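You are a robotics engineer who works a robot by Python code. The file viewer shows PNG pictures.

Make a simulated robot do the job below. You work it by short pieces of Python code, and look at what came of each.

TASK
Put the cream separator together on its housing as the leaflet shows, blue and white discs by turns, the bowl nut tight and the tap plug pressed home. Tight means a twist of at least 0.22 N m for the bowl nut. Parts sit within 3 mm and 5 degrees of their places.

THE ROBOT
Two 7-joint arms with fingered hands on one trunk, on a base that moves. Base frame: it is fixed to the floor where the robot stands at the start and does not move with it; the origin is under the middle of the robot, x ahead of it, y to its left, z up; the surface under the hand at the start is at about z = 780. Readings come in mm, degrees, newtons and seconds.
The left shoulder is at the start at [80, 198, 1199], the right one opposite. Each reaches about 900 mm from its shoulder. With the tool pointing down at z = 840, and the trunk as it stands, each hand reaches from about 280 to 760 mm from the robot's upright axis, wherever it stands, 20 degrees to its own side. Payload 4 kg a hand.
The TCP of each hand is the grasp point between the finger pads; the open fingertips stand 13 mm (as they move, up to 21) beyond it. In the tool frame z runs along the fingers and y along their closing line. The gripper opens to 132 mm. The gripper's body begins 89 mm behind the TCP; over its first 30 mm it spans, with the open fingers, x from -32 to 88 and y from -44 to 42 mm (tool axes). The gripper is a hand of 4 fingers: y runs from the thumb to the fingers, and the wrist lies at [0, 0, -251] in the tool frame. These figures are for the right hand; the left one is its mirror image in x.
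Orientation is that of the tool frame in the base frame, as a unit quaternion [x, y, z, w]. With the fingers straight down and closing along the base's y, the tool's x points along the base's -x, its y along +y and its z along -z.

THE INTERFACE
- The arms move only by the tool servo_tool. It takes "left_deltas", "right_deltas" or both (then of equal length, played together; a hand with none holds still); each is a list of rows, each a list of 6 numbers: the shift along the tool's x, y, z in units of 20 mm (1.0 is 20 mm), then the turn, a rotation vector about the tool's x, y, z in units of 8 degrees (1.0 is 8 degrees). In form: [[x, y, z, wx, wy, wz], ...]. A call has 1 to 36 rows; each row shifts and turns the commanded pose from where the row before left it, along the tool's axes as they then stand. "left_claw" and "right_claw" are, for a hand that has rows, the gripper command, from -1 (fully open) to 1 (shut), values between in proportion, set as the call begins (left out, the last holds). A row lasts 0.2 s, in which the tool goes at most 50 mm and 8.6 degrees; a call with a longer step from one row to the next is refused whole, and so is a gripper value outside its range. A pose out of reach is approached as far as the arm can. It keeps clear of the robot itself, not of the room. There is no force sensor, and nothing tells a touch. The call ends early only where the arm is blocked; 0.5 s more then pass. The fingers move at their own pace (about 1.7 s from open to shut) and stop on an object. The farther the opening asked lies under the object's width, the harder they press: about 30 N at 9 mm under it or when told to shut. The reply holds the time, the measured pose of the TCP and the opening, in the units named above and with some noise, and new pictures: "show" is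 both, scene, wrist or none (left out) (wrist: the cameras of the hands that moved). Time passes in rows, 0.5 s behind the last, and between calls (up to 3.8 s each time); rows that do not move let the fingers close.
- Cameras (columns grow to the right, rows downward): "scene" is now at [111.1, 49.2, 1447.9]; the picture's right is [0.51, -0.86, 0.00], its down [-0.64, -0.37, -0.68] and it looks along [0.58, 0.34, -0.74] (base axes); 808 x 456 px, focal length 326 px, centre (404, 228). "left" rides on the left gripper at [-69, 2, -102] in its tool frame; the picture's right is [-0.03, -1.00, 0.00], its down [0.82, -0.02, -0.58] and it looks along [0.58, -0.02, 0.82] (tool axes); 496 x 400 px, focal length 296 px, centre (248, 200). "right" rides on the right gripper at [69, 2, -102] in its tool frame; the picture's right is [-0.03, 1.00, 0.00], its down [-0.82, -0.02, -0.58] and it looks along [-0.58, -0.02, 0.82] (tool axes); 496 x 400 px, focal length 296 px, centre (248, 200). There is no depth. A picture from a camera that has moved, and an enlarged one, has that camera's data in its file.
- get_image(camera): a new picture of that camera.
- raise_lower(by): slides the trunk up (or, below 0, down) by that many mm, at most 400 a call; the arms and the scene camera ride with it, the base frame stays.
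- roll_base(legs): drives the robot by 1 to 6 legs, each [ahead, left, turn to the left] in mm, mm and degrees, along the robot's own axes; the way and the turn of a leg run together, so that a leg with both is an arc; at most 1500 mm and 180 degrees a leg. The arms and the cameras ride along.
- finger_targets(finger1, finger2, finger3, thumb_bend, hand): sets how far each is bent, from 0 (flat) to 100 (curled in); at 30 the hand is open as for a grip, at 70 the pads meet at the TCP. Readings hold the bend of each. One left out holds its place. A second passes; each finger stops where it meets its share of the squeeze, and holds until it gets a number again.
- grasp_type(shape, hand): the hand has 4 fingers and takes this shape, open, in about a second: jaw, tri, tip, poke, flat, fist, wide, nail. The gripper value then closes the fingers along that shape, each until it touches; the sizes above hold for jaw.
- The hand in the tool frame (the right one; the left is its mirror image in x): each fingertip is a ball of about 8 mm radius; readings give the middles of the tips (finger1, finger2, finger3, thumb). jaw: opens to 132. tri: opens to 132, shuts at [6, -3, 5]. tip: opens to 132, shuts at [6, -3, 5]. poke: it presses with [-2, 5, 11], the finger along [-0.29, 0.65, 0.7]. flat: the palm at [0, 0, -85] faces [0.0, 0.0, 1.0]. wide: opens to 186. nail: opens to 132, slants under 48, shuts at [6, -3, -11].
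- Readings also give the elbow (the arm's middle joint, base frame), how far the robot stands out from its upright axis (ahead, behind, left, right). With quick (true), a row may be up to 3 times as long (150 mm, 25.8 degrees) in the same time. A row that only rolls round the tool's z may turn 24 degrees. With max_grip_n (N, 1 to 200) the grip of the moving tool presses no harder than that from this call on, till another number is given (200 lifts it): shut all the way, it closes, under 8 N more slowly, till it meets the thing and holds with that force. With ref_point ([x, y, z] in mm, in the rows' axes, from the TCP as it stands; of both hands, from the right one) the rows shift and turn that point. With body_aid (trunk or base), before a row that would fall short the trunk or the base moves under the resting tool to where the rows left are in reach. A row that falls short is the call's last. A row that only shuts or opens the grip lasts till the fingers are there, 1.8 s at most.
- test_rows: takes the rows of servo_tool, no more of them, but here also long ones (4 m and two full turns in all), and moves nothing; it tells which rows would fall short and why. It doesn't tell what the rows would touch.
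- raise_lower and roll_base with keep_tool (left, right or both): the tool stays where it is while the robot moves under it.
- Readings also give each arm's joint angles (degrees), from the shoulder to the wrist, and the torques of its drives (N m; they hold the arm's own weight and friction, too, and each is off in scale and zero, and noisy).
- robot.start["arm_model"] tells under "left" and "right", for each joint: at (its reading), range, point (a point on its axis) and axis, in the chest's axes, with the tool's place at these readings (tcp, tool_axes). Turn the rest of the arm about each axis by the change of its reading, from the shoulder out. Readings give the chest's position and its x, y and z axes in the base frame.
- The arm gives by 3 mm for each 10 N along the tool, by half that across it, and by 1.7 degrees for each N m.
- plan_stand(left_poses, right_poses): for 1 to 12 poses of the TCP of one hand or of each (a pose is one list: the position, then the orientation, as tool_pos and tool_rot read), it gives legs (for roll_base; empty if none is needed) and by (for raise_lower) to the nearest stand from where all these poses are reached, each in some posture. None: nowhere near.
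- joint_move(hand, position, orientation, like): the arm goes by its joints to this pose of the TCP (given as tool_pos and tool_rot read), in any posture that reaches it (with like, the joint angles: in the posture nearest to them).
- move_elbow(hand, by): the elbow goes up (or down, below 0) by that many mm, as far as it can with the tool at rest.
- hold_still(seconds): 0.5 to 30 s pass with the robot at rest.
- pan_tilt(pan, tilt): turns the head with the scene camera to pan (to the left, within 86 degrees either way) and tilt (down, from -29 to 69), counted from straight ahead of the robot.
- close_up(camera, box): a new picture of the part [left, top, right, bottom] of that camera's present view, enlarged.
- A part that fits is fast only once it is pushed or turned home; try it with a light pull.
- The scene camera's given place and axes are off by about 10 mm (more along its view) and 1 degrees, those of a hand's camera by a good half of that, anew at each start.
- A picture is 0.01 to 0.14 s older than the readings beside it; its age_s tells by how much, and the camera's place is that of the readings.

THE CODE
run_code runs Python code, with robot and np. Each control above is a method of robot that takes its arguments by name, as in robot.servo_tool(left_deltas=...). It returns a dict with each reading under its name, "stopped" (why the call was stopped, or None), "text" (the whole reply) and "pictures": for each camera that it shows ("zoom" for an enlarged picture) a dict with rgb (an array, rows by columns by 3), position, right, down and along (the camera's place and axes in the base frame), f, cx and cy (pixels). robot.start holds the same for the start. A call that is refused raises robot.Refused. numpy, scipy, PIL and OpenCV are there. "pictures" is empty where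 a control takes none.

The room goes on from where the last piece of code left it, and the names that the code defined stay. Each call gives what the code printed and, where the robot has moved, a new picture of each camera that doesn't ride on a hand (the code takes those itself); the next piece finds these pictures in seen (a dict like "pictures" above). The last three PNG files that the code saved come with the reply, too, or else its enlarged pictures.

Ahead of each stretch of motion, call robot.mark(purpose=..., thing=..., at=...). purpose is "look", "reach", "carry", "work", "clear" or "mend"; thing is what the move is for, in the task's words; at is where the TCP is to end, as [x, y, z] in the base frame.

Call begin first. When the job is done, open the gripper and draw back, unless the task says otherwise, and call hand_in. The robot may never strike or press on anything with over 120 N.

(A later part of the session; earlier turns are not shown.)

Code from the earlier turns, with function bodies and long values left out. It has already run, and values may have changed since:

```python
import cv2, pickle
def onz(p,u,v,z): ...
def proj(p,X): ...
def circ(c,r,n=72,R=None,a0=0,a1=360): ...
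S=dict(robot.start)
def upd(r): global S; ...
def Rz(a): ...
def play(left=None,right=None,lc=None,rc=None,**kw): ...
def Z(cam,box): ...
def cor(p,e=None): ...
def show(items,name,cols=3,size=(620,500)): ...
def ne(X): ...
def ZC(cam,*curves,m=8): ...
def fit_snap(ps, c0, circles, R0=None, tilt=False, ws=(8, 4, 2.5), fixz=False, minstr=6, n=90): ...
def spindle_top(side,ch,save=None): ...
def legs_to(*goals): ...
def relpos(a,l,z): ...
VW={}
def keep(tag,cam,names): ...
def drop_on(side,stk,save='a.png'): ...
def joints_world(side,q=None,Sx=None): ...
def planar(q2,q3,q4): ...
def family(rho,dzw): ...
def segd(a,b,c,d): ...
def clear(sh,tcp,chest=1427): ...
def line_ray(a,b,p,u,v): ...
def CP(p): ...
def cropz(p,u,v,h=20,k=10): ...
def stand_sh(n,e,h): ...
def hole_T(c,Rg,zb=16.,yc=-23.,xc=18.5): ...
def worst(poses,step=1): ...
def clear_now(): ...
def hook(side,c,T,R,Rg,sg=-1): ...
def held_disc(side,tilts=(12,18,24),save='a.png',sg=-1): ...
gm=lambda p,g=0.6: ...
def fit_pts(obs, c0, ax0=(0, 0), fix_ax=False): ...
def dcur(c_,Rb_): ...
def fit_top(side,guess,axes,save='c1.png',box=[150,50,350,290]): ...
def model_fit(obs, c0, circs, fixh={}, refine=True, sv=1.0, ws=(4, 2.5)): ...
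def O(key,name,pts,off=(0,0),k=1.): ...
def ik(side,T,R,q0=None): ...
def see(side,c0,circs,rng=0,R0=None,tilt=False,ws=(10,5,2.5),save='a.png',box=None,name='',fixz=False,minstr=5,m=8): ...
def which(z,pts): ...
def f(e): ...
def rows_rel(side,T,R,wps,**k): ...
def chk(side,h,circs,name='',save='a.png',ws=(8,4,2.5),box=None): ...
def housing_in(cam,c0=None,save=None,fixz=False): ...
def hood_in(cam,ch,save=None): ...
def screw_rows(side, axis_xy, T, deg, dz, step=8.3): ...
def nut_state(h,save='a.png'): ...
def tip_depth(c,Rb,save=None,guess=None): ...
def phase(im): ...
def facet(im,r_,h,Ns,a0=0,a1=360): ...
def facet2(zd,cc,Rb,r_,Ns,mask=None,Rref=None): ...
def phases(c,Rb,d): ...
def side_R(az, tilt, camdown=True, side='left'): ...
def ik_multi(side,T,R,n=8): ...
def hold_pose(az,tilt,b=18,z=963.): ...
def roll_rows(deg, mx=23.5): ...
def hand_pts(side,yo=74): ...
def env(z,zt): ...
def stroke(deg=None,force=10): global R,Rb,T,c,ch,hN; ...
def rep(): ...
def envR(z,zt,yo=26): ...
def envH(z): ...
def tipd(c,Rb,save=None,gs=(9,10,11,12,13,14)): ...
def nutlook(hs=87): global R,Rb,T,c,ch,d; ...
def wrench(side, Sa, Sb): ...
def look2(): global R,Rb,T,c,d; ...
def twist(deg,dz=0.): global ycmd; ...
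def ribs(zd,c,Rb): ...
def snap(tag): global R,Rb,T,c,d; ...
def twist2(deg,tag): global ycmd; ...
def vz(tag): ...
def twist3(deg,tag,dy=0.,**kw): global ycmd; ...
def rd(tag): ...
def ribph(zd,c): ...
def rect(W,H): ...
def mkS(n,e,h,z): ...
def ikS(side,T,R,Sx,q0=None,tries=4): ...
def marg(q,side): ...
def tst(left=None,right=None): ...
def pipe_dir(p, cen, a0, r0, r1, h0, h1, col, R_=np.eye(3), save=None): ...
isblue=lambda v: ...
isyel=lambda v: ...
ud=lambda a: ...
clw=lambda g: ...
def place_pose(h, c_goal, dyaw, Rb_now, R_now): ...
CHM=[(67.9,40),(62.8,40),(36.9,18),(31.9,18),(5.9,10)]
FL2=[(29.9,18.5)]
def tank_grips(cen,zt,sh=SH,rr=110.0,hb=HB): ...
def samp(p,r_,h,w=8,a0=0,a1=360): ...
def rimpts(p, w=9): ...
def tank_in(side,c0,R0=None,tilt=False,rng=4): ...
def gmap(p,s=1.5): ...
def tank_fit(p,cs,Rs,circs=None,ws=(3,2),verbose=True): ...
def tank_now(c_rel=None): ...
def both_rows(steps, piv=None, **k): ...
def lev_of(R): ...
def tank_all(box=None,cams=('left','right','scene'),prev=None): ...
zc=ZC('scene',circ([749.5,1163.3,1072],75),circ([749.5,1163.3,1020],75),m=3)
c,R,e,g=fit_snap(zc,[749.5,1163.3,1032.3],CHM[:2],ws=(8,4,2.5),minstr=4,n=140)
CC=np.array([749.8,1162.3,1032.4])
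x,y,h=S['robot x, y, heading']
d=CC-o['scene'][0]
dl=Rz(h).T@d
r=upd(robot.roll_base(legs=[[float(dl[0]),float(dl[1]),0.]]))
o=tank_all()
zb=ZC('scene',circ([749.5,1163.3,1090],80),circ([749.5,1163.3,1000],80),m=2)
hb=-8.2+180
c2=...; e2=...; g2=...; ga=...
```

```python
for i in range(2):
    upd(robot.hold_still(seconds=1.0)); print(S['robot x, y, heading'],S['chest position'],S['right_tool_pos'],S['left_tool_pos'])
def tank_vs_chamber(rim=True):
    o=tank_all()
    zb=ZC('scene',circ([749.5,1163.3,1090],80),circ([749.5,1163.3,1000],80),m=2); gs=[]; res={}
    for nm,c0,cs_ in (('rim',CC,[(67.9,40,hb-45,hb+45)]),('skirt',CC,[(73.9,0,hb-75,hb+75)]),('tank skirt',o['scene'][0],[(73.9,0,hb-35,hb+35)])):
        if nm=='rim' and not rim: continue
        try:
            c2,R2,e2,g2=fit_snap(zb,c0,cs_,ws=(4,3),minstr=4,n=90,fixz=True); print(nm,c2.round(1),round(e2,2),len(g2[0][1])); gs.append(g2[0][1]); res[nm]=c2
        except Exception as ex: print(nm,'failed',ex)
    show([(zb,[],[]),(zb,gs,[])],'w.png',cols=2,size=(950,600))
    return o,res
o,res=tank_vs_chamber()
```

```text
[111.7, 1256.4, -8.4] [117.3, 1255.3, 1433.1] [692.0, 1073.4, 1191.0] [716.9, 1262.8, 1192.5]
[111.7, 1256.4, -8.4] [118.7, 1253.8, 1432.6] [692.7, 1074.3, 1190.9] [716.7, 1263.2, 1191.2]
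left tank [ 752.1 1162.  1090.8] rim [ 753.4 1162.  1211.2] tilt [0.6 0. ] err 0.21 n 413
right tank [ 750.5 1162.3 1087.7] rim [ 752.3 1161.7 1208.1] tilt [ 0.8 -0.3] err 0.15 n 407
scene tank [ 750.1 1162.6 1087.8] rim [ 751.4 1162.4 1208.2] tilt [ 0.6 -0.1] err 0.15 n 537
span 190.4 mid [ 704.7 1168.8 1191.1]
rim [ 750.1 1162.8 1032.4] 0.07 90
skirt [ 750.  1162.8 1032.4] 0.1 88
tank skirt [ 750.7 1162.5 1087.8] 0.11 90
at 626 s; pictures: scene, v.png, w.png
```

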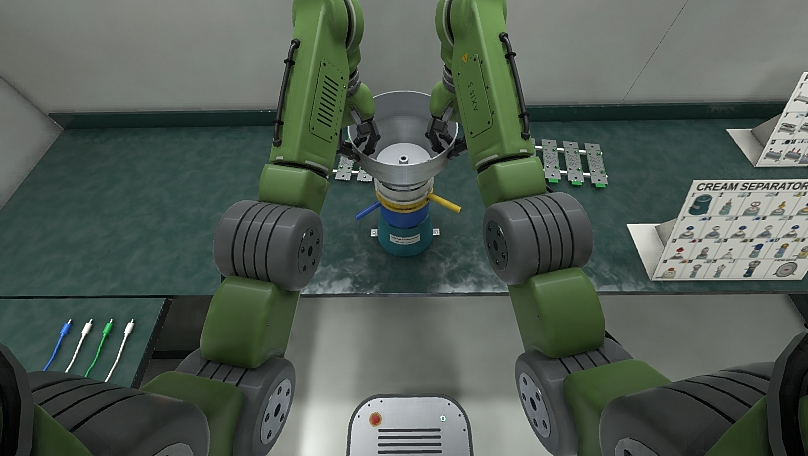

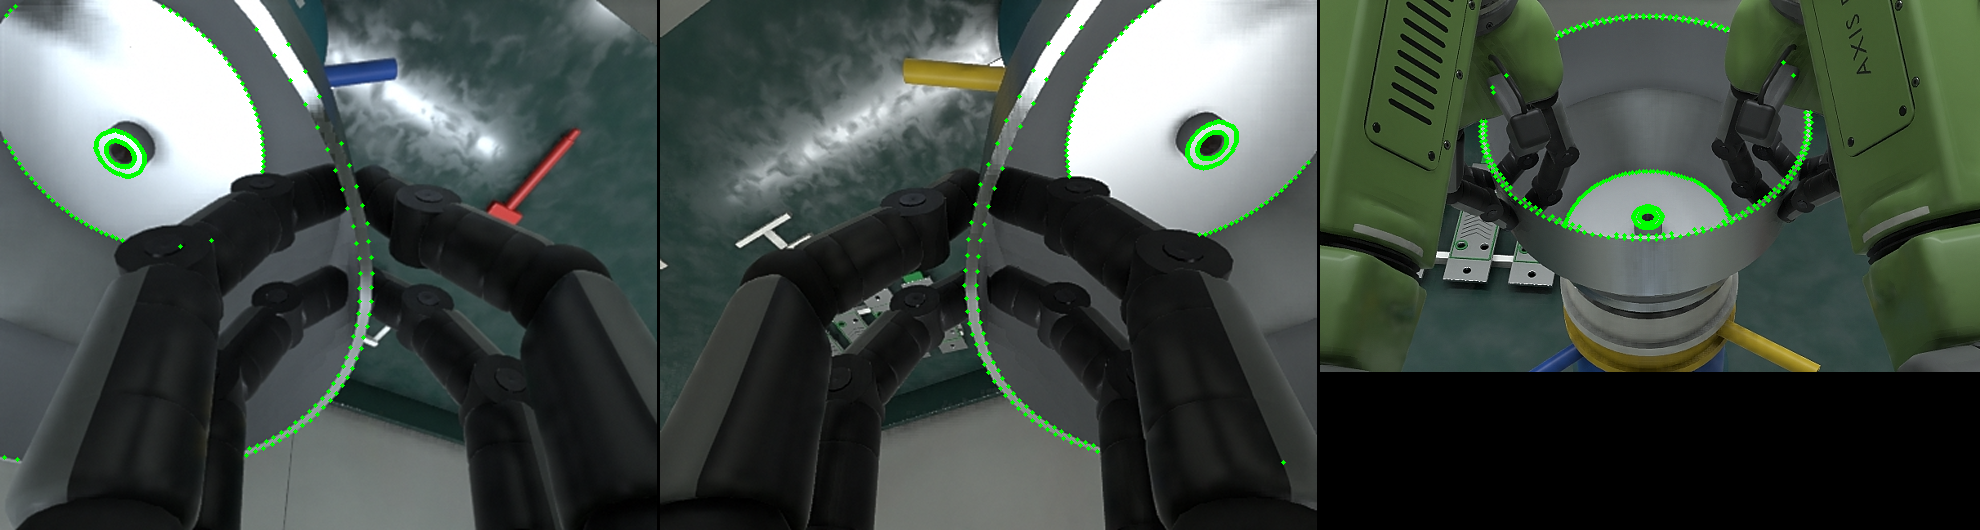

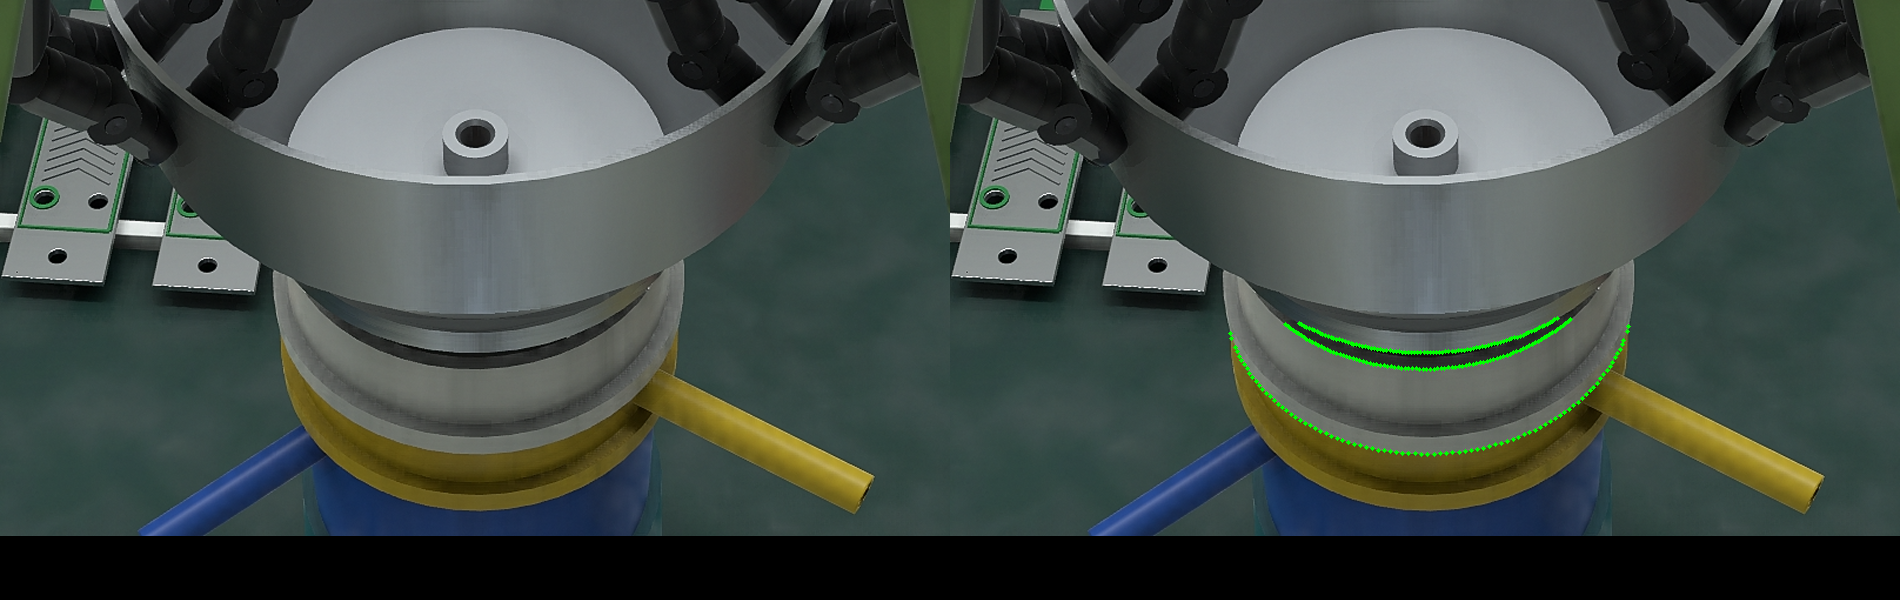

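```python
robot.mark(purpose='carry',thing='tank',at=[float(S['right_tool_pos'][0]),float(S['right_tool_pos'][1]),1169.])
cT,RT=o['scene']; Q=lev_of(RT)
l,r_=both_rows([([-0.3,0.2,-12.5],Q,25)],piv=cT)
play(left=l,right=r_); rep(); Sh=dict(S)
o,res=tank_vs_chamber(rim=False)
```

```text
t 628.4 R [689.9, 1073.6, 1178.9] gap 0.1 q7 65.5 tq [-3.1, 21.45, 21.53, 10.43, -0.18, 0.07, -0.01] [[17.8, 6.9, 4.3], [-17.6, 6.9, 5.1], [-17.4, -6.8, 4.8], [19.4, -6.4, 4.1]]
   L [714.7, 1263.8, 1181.1] 0.2 [[-17.9, 5.9, 5.1], [17.6, 4.0, 5.0], [18.2, -9.1, 4.6], [-18.9, -7.1, 4.9]] [-0.09, 23.93, 11.21, 6.39, -0.09, -0.08, -0.57] [118.4, 1253.8, 1432.6]
left tank [ 749.6 1162.3 1080.5] rim [ 749.6 1162.5 1200.9] tilt [0.  0.1] err 0.20 n 416
right tank [ 747.5 1163.5 1077.7] rim [ 747.9 1163.1 1198.1] tilt [ 0.2 -0.2] err 0.16 n 410
scene tank [ 748.5 1163.  1078. ] rim [ 748.5 1163.  1198.4] tilt [ 0. -0.] err 0.15 n 536
span 191.8 mid [ 702.3 1168.7 1180. ]
skirt [ 749.8 1162.8 1032.4] 0.11 87
tank skirt [ 748.6 1162.9 1078. ] 0.14 71
at 628 s; pictures: scene, v.png, w.png
```

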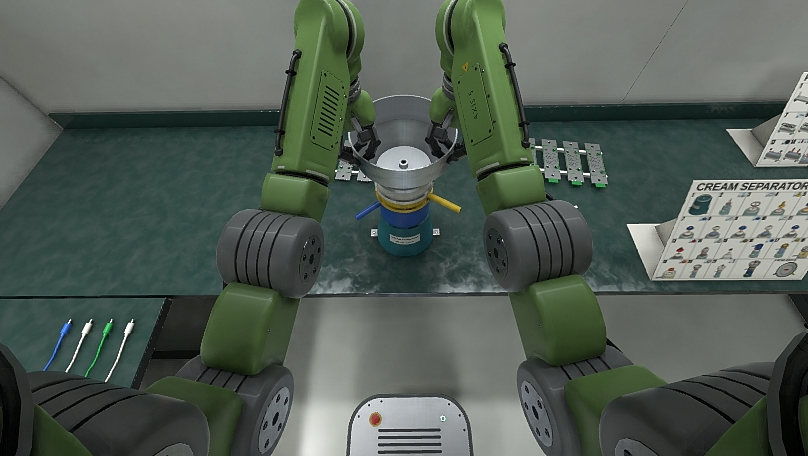

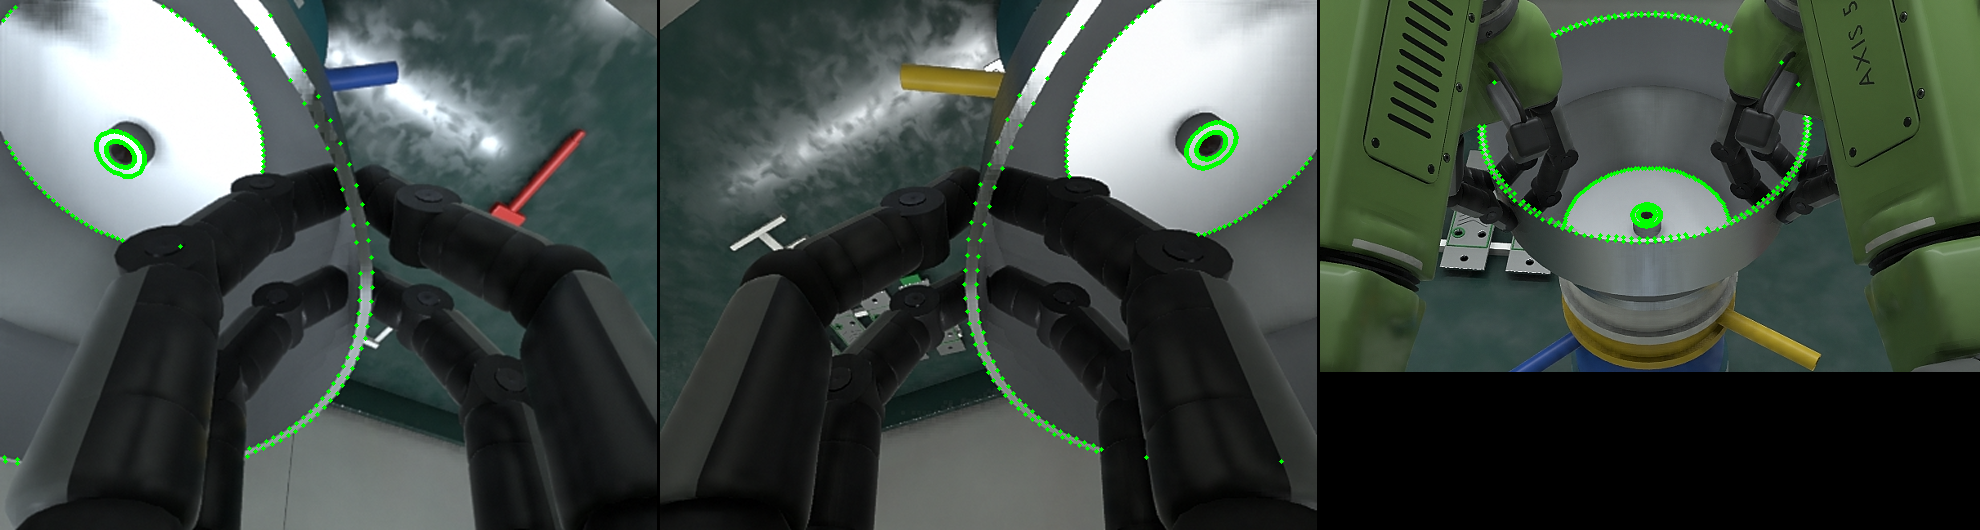

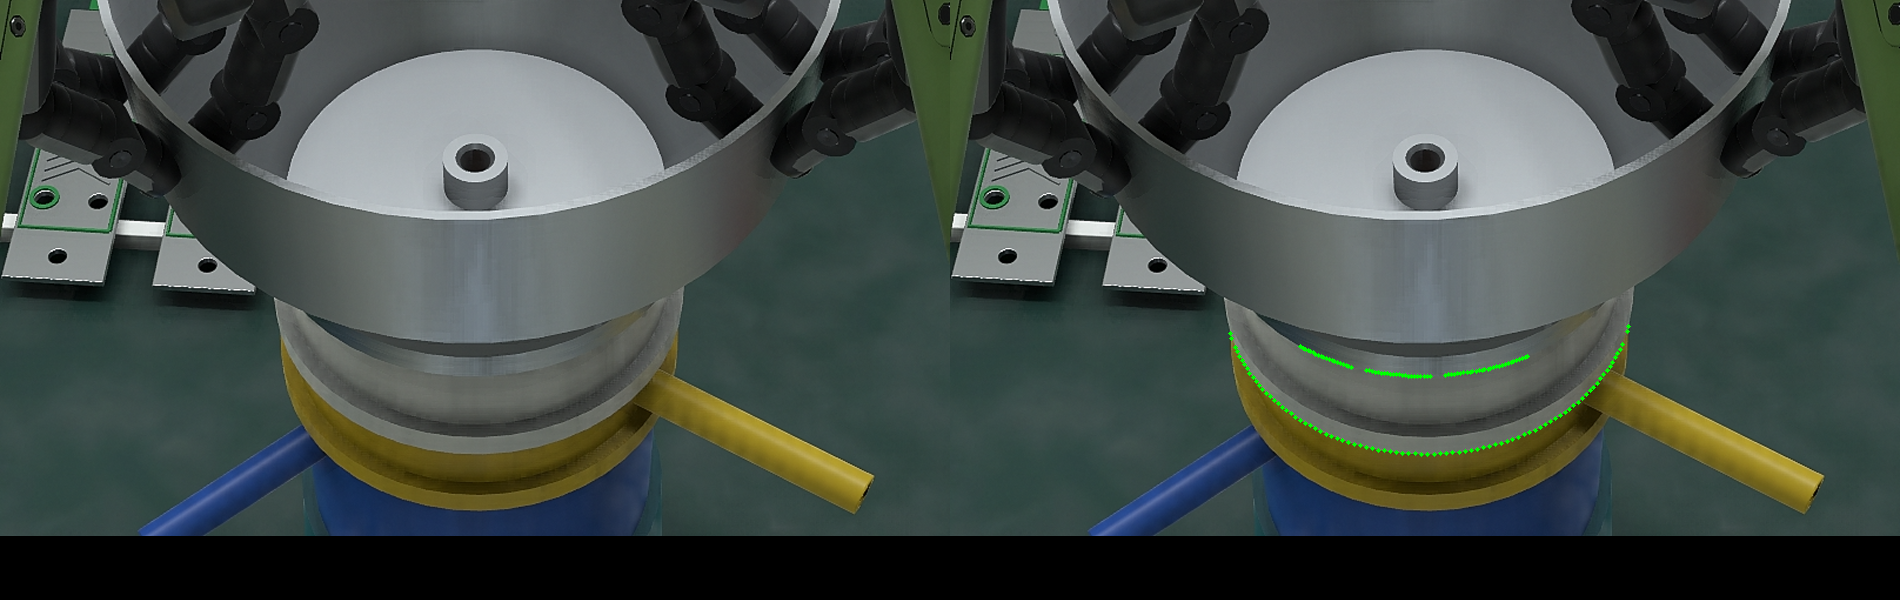

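```python
l,r_=both_rows([([1.1,-0.2,-3.5],np.eye(3),15),([1.2,-0.2,-12.3],np.eye(3),15)],blend=2)
play(left=l,right=r_); rep()
for sd in ('left','right'): print(sd,wrench(sd,Sh,S).round(1))
o,res=tank_vs_chamber(rim=False)
```

```text
t 630.2 R [690.6, 1073.6, 1168.5] gap 0.1 q7 66.7 tq [-2.78, 22.34, 20.71, 9.99, -0.07, 0.12, 0.01] [[17.8, 6.9, 4.3], [-17.6, 6.9, 5.1], [-17.4, -6.8, 4.8], [19.4, -6.4, 4.1]]
   L [715.0, 1263.6, 1167.8] 0.2 [[-17.9, 5.9, 5.1], [17.6, 4.0, 5.0], [18.2, -9.1, 4.6], [-18.9, -7.1, 4.9]] [0.22, 24.12, 10.39, 5.6, 0.1, -0.14, -0.52] [118.6, 1254.3, 1434.0]
left [-4.7  1.3  1.7  0.1 -0.7 -0. ]
right [-4.5  0.2 -0.  -0.2 -0.9  0. ]
left tank [ 751.5 1162.4 1069.3] rim [ 751.3 1162.9 1189.7] tilt [-0.1  0.3] err 0.21 n 411
right tank [ 748.8 1162.7 1066.1] rim [ 748.9 1162.7 1186.5] tilt [ 0.1 -0. ] err 0.13 n 411
scene tank [ 748.9 1162.7 1065.7] rim [ 748.8 1163.  1186.1] tilt [-0.1  0.1] err 0.13 n 540
span 191.6 mid [ 702.8 1168.6 1168.2]
skirt [ 749.1 1162.9 1032.4] 0.09 87
tank skirt [ 748.9 1162.7 1065.7] 0.1 76
at 630 s; pictures: scene, v.png, w.png
```

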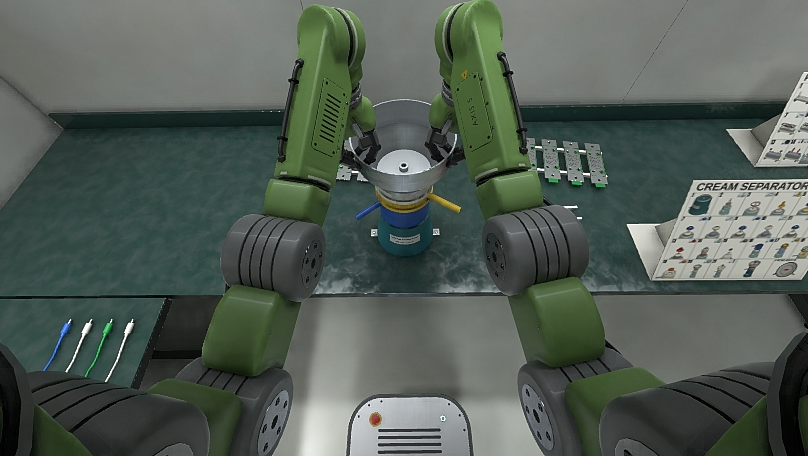

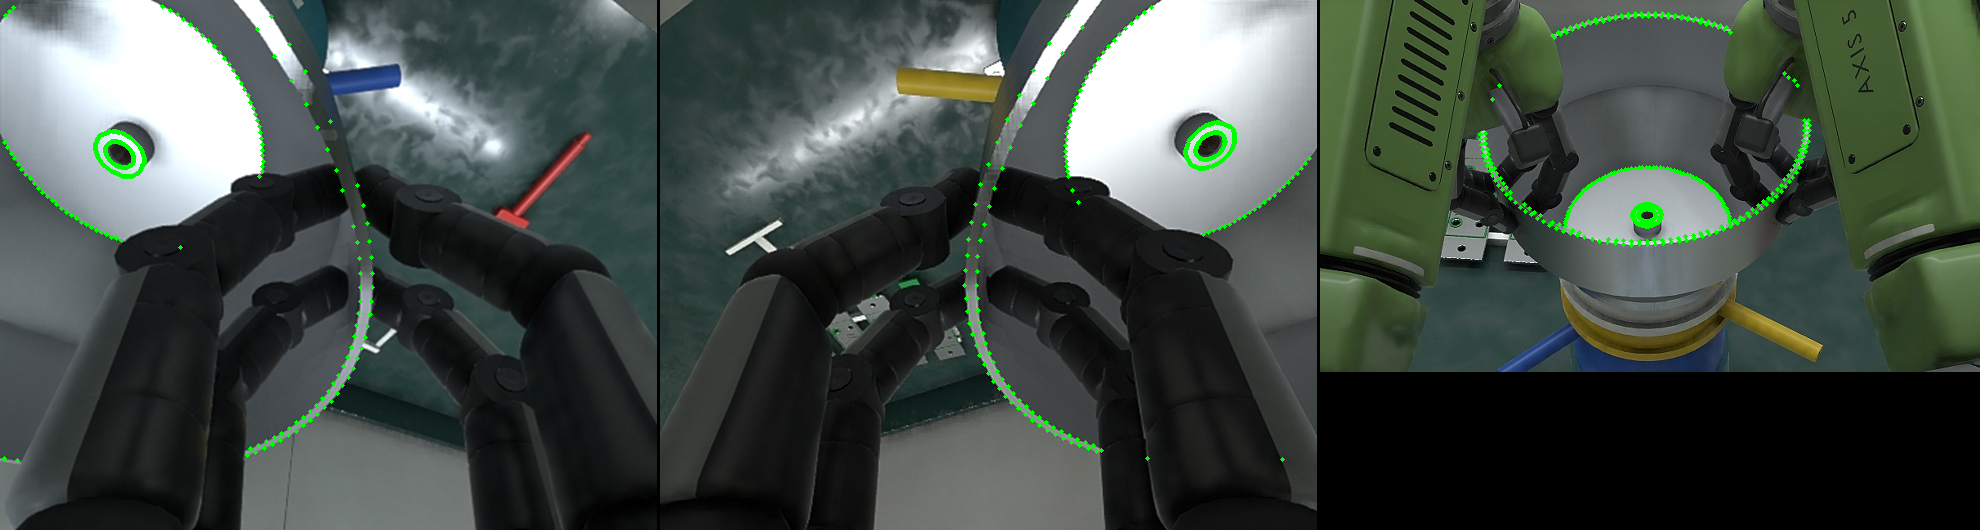

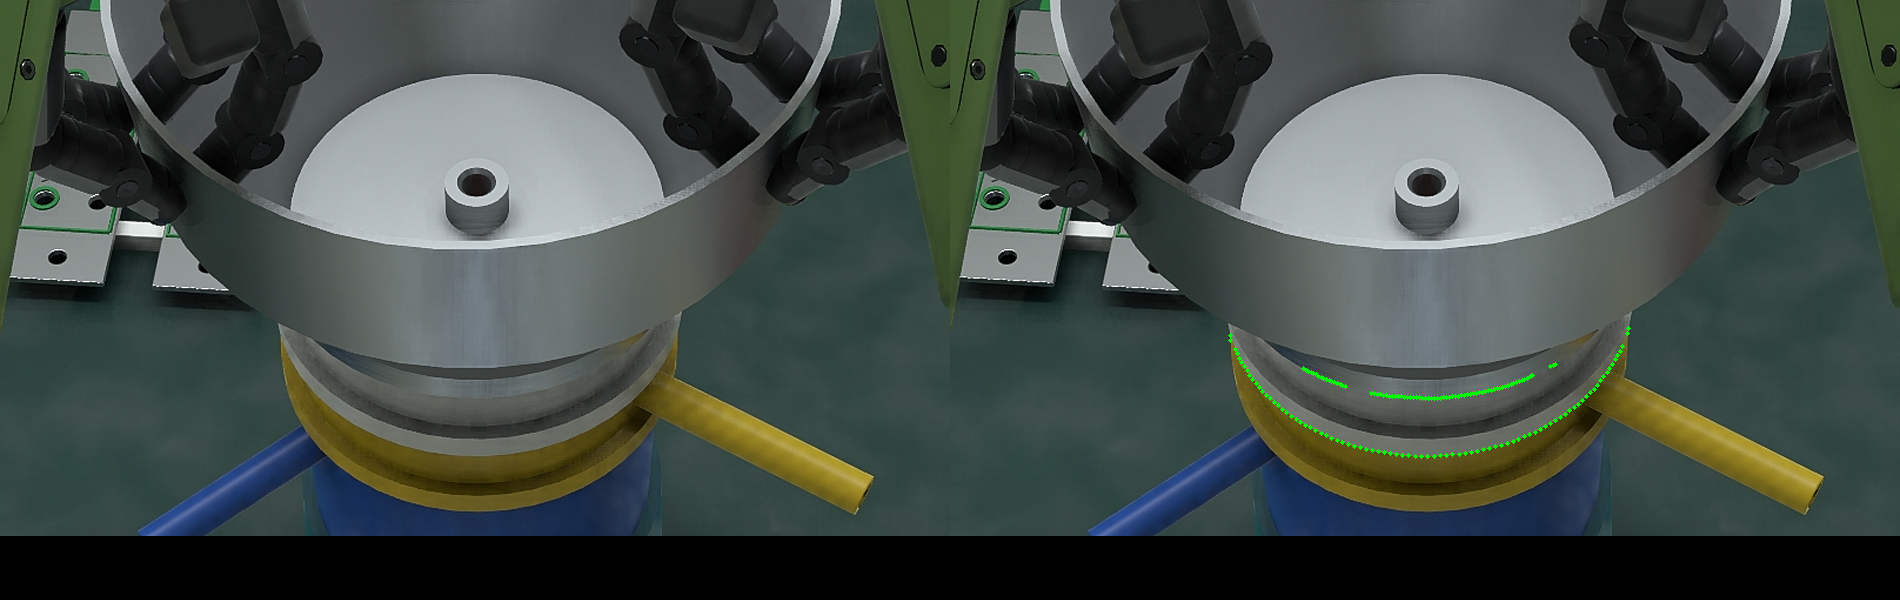

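```python
l,r_=both_rows([([0,0,-2.0],np.eye(3),10)])
play(left=l,right=r_); rep()
for sd in ('left','right'): print(sd,wrench(sd,Sh,S).round(1))
o,res=tank_vs_chamber(rim=False)
```

```text
t 630.8 R [690.3, 1073.6, 1168.1] gap 0.1 q7 66.9 tq [-2.37, 20.8, 19.4, 8.66, 0.03, 0.09, -0.08] [[17.8, 6.9, 4.3], [-17.6, 6.9, 5.1], [-17.4, -6.8, 4.8], [19.4, -6.4, 4.1]]
   L [715.0, 1263.5, 1167.6] 0.2 [[-17.9, 5.9, 5.1], [17.6, 4.0, 5.0], [18.2, -9.1, 4.6], [-18.9, -7.1, 4.9]] [-0.23, 21.11, 8.81, 5.0, 0.17, -0.08, -0.47] [116.4, 1252.7, 1433.7]
left [-1.5  1.   6.5  0.3  0.3 -0.1]
right [-5.4  1.   3.2 -0.5 -1.1 -0.1]
left tank [ 751.4 1162.3 1069.2] rim [ 750.9 1162.6 1189.6] tilt [-0.2  0.1] err 0.21 n 412
right tank [ 748.8 1162.7 1066. ] rim [ 748.7 1162.5 1186.4] tilt [-0.  -0.1] err 0.13 n 409
scene tank [ 748.9 1162.7 1065.7] rim [ 748.5 1162.9 1186.1] tilt [-0.2  0.1] err 0.15 n 539
span 191.5 mid [ 702.6 1168.6 1167.8]
skirt [ 749.  1162.9 1032.4] 0.11 87
tank skirt [ 748.7 1162.7 1065.7] 0.16 70
at 631 s; pictures: scene, v.png, w.png
```

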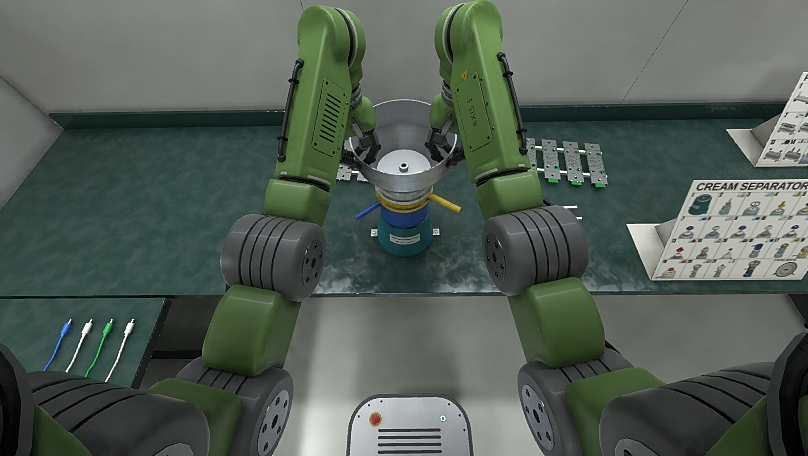

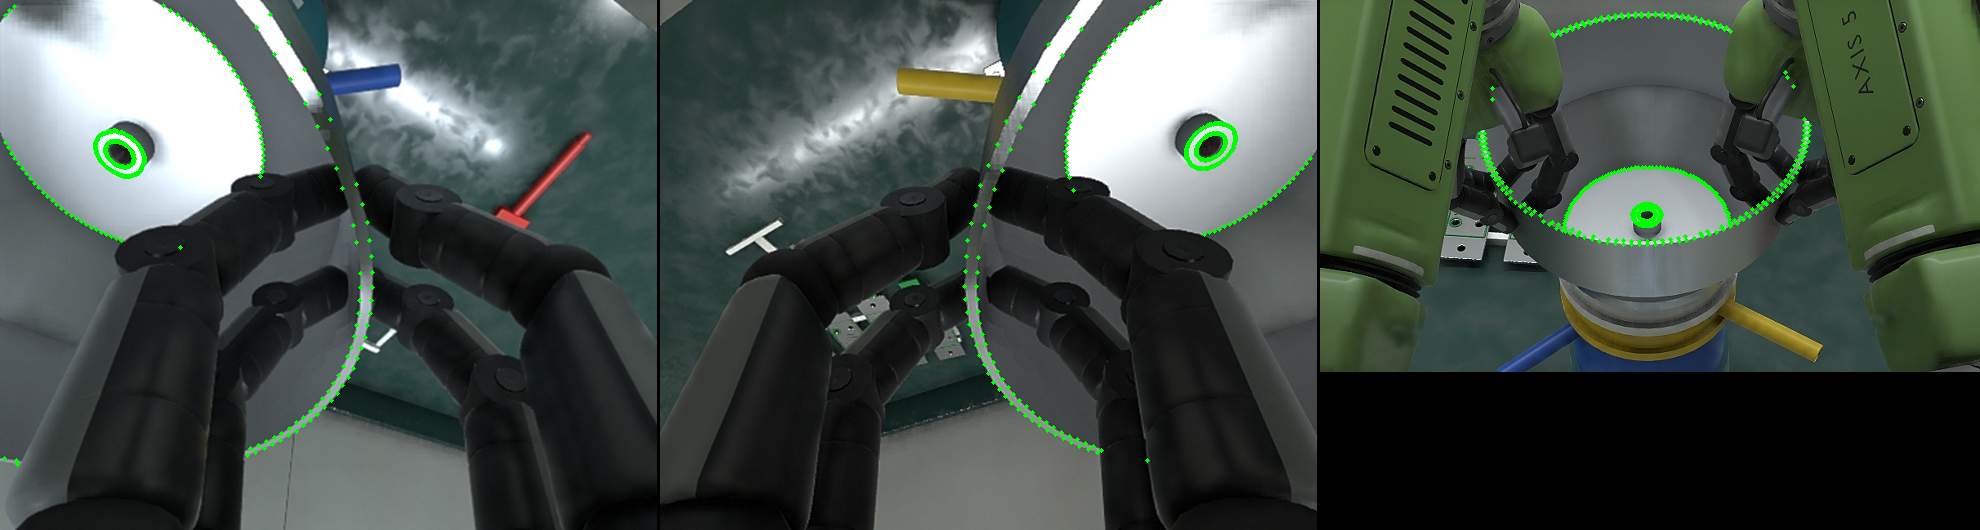

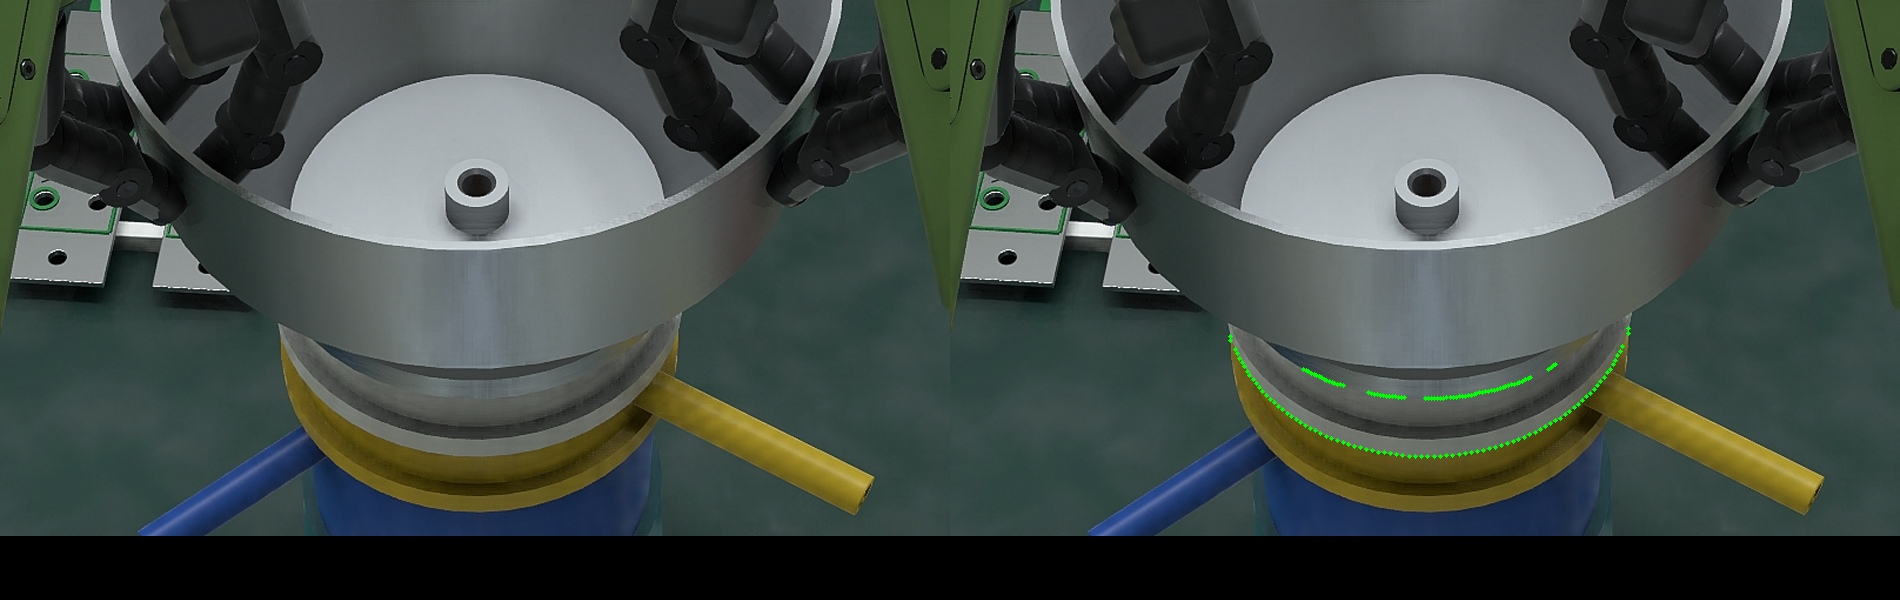

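```python
VW[('plug','l12')]=Z('left',[345,75,475,205])
ks=[k for k in VW if k[0]=='plug']; print([(k,VW[k]['rgb'].shape,np.round(VW[k]['position'])) for k in ks])
show([(VW[k],[],[]) for k in ks],'v.png',cols=4,size=(490,400))
print([k for k in VW if k[0]!='plug'][:80])
```

```text
[(('plug', 's1'), (456, 808, 3), array([ 495.,  911., 1501.])), (('plug', 's2'), (456, 808, 3), array([ 341.,  657., 1661.])), (('plug', 's3'), (456, 808, 3), array([ 412., 1207., 1667.])), (('plug', 'r2'), (400, 496, 3), array([ 741., 1103., 1077.])), (('plug', 'l1'), (400, 496, 3), array([ 664., 1406.,  992.])), (('plug', 's6'), (456, 808, 3), array([ 472., 1130., 1659.])), (('plug', 's7'), (456, 808, 3), array([ 554., 1429., 1659.])), (('plug', 's8'), (456, 808, 3), array([ 553., 1428., 1656.])), (('plug', 'l9'), (400, 496, 3), array([ 574., 1663., 1086.])), (('plug', 's9'), (456, 808, 3), array([ 509., 1142., 1572.])), (('plug', 'l10'), (400, 496, 3), array([ 776., 1235., 1290.])), (('plug', 'l11'), (400, 496, 3), array([ 640., 1244., 1292.])), (('plug', 'l12'), (400, 496, 3), array([ 644., 1244., 1266.]))]
[('red', 's1'), ('nut', 's1'), ('bsp', 's1'), ('cham', 's1'), ('hood', 's1'), ('flo', 's1'), ('ysp', 's1'), ('nut', 'r1'), ('bsp', 'r1'), ('red', 's2'), ('nut', 's2'), ('bsp', 's2'), ('cham', 's2'), ('hood', 's2'), ('flo', 's2'), ('ysp', 's2'), ('tank', 's2'), ('red', 's3'), ('nut', 's3'), ('bsp', 's3'), ('cham', 's3'), ('hood', 's3'), ('flo', 's3'), ('ysp', 's3'), ('hood', 'r2'), ('flo', 'r2'), ('ysp', 'r2'), ('flo', 'l1'), ('bsp', 's4'), ('cham', 's4'), ('cham', 'r5'), ('ysp', 'l5'), ('tank', 's5'), ('cham', 's5'), ('ysp', 's6'), ('flo', 's6'), ('cham', 's6'), ('tank', 's6'), ('ysp', 's7'), ('flo', 's7'), ('cham', 's7'), ('flo', 's8'), ('cham', 's8'), ('tank', 't3')]
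at 631 s; pictures: v.png
```

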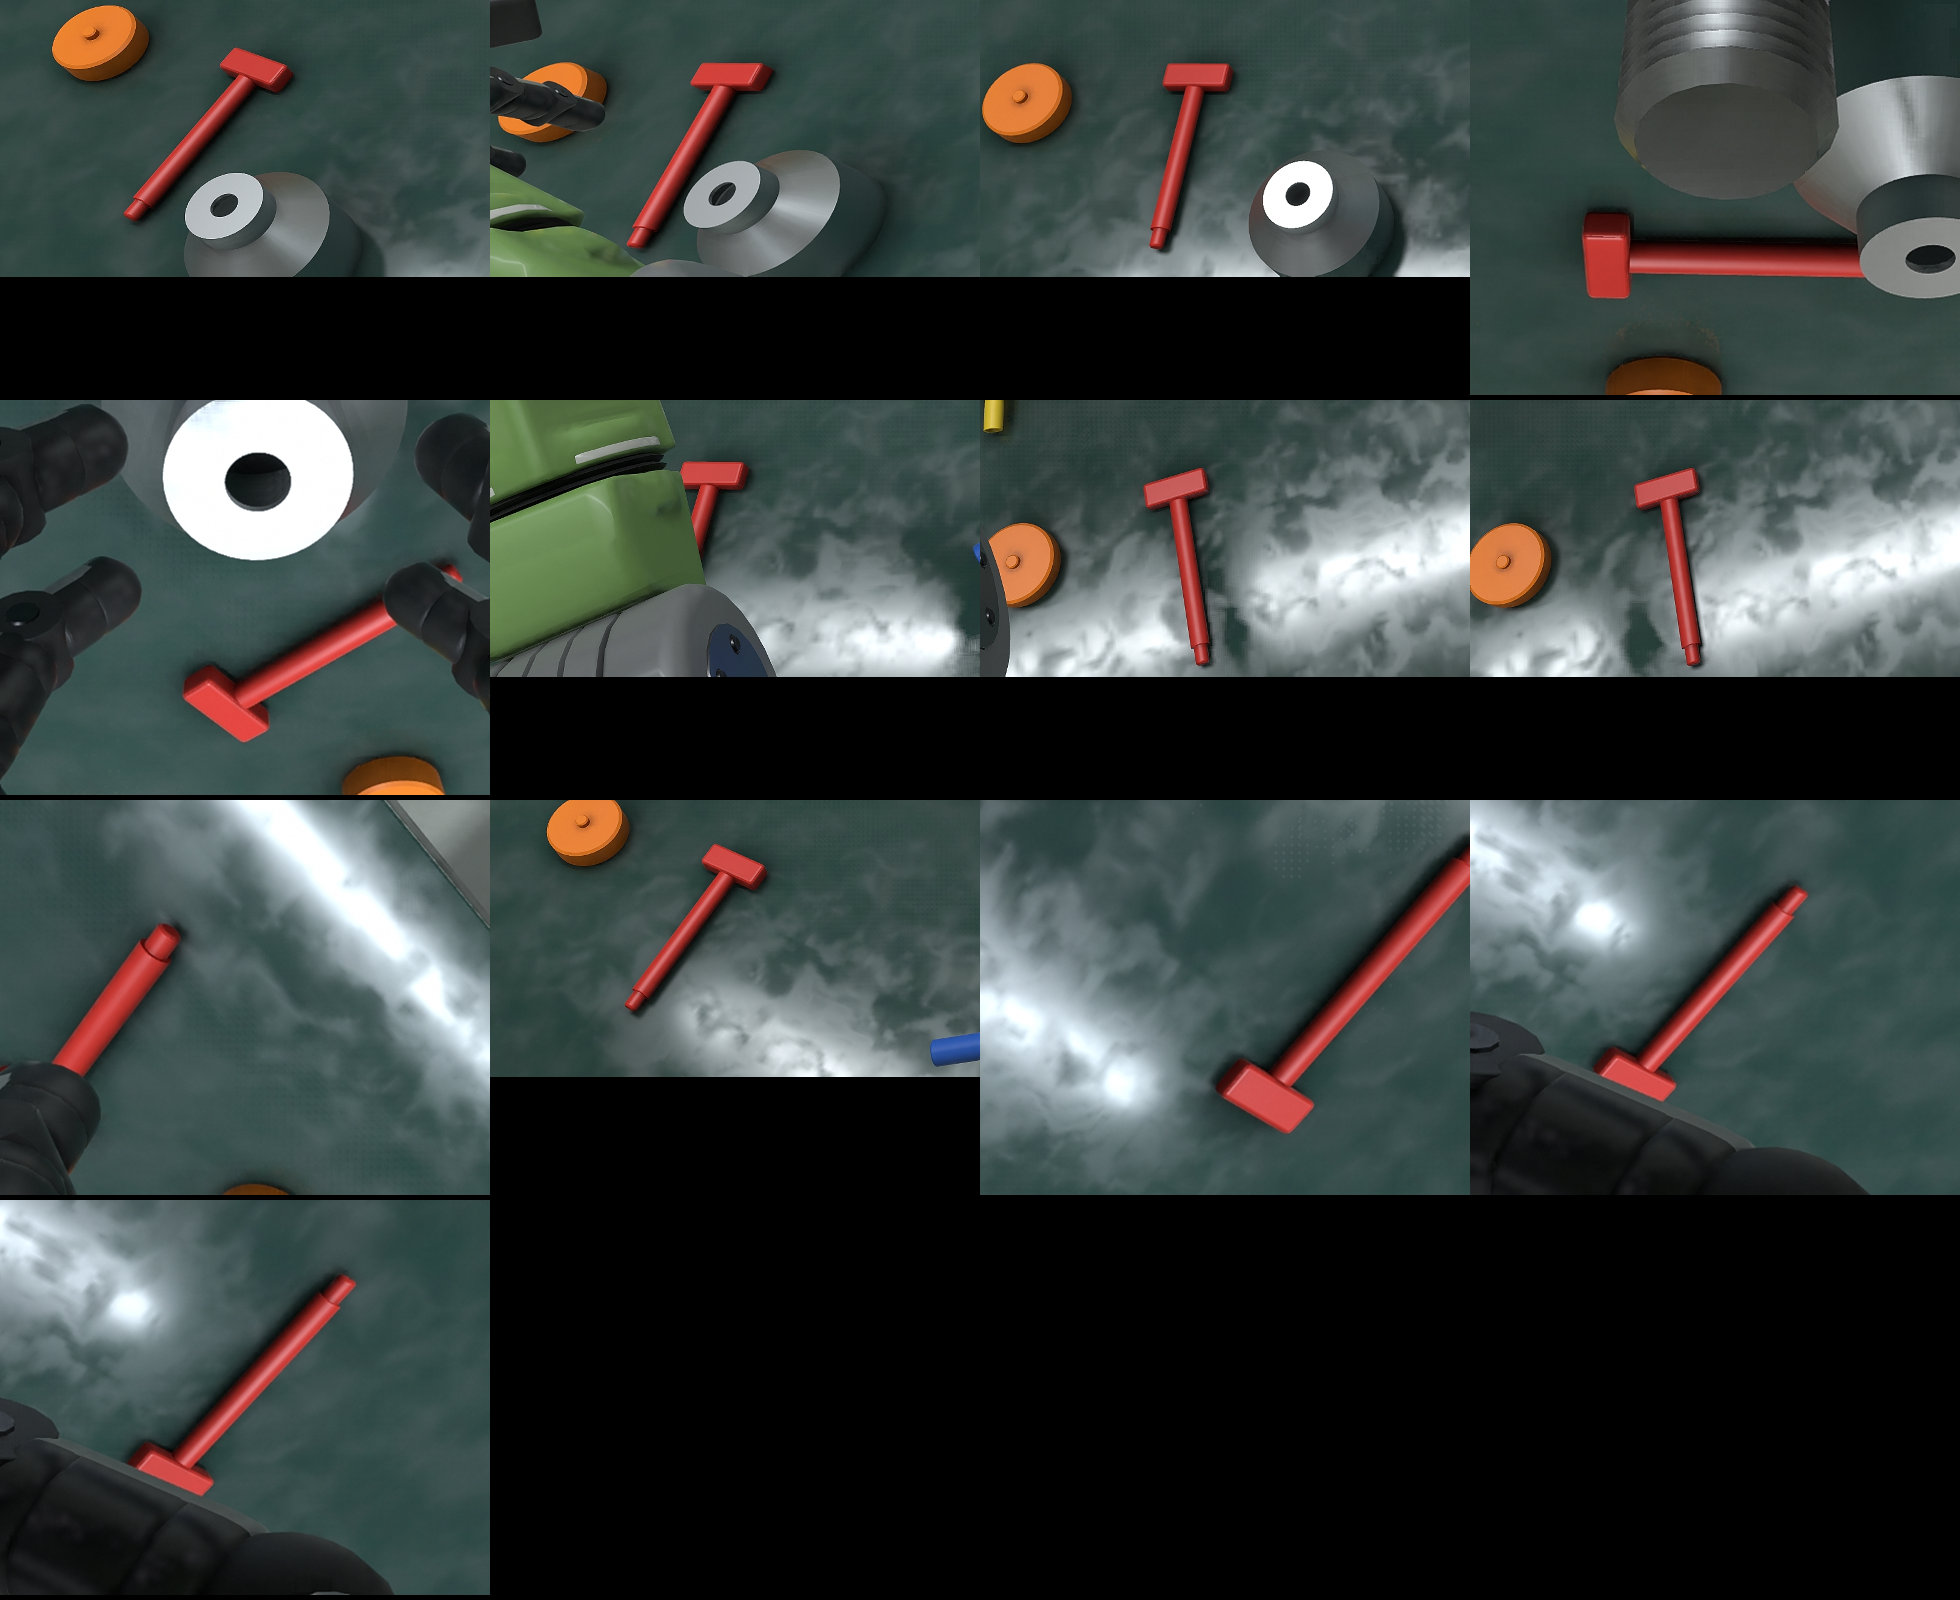

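```python
from scipy.spatial import ConvexHull
from scipy.optimize import least_squares
def redness(p):
    im=p['rgb'].astype(float); return (im[...,0]-np.maximum(im[...,1],im[...,2]))/(im.sum(2)+30)
def red_contour(p,thr=None,step=3):
    im=p['rgb'].astype(float); rd=im[...,0]-np.maximum(im[...,1],im[...,2]); rn=redness(p)
    m=(rn>0.10)&(rd>14)&(im[...,1]<1.5*im[...,2]+14)
    m=cv2.morphologyEx(m.astype(np.uint8),cv2.MORPH_CLOSE,np.ones((3,3),np.uint8))
    cs,_=cv2.findContours(m,cv2.RETR_EXTERNAL,cv2.CHAIN_APPROX_NONE); cs=[c[:,0,:] for c in cs if cv2.contourArea(c)>150]
    P=np.vstack(cs)[::step].astype(float)+0.5; H,W=m.shape
    return P[(P[:,0]>2)&(P[:,1]>2)&(P[:,0]<W-2)&(P[:,1]<H-2)]
def plug_prims(tip,Rp,d):
    # Rp columns: x along the handle, y across it, z from tip to handle
    rt,lt,rs,ls,hl,hw,ht=d
    A=np.vstack([circ([0,0,0],rt,16),circ([0,0,lt],rt,16)]); B=np.vstack([circ([0,0,lt],rs,20),circ([0,0,ls],rs,20)])
    C=np.array([[a*hw/2,b*ht/2,z] for a in(-1,1) for b in(-1,1) for z in(ls,ls+hl)])
    return [X@Rp.T+tip for X in (A,B,C)]
def sdist(q,prims,P):
    out=[]
    for X in prims:
        h=ConvexHull(proj(q,X)); out.append((P@h.equations[:,:2].T+h.equations[:,2]).max(1))
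    return np.min(out,0)
def lyingR(az,el,roll=0):
    z=np.array([np.cos(np.radians(az))*np.cos(np.radians(el)),np.sin(np.radians(az))*np.cos(np.radians(el)),np.sin(np.radians(el))]); x=np.cross([0,0,1.],z); x/=np.linalg.norm(x)
    return np.stack([x,np.cross(z,x),z],1)@Rz(roll)
views=[VW[('plug',k)] for k in ('s1','s3','s7','s9','r2','l1','l9','l10','l12')]
Ps=[red_contour(p) for p in views]; qs=[cor(p) for p in views]
p=views[2]; print(onz(qs[2],(1201-980)*808/490,(662-400)*808/490,787) if False else '')
```

```text
at 631 s; pictures: none, as the robot has not moved
```

```python
k=808/490
t0=onz(qs[2],(1203-980)*k,(662-400)*k,787); h0=onz(qs[2],(1175-980)*k,(486-400)*k,787); print(t0,h0,np.linalg.norm(h0-t0))
az0=np.degrees(np.arctan2(*(h0-t0)[[1,0]]))
nv=len(views)
x0=np.r_[t0,az0,0,6,14,8,140,20,44,16,np.zeros(3*nv)]
def fpl(x,fs=1):
    out=[x[12:]/1.5*3]
    for i in range(nv):
        out.append(sdist(qs[i],plug_prims(x[:3]+x[12+3*i:15+3*i],lyingR(x[3],x[4]),x[5:12]),Ps[i])+0.3)
    return np.concatenate(out)
s=least_squares(fpl,x0,loss='soft_l1',f_scale=3,max_nfev=30); s=least_squares(fpl,s.x,loss='cauchy',f_scale=1,max_nfev=40); x=s.x
print('tip',x[:3].round(1),'az,el',x[3:5].round(2),'rt,lt,rs,ls,hl,hw,ht',x[5:12].round(1),np.median(np.abs(s.fun))); print(x[12:].reshape(-1,3).round(1))
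PLt,PLR,PLd=x[:3].copy(),lyingR(x[3],x[4]),x[5:12].copy()
show([(views[i],[Ps[i][::2]],plug_prims(x[:3]+x[12+3*i:15+3*i],PLR,PLd)) for i in range(nv)],'v.png',cols=3,size=(650,480))
```

```text
[ 719.5 1576.4  787. ] [ 854.4 1558.4  787. ] 136.04692649294225
tip [ 719.  1576.9  785.4] az,el [-7.8 -0. ] rt,lt,rs,ls,hl,hw,ht [  5.1  12.6   7.1 149.1  58.2 250.9 -15.2] 0.4929664245621666
[[ -0.3   0.2  -0.5]
 [  0.   -0.    0.4]
 [-62.5  22.7   0. ]
 [ -0.5  -0.2  -0.2]
 [  9.2  44.7 -27.6]
 [  0.8  -0.1   2.2]
 [  0.2   2.    7.5]
 [ -2.1   0.1  -0. ]
 [  3.1   1.6  -0. ]]
at 631 s; pictures: v.png
```

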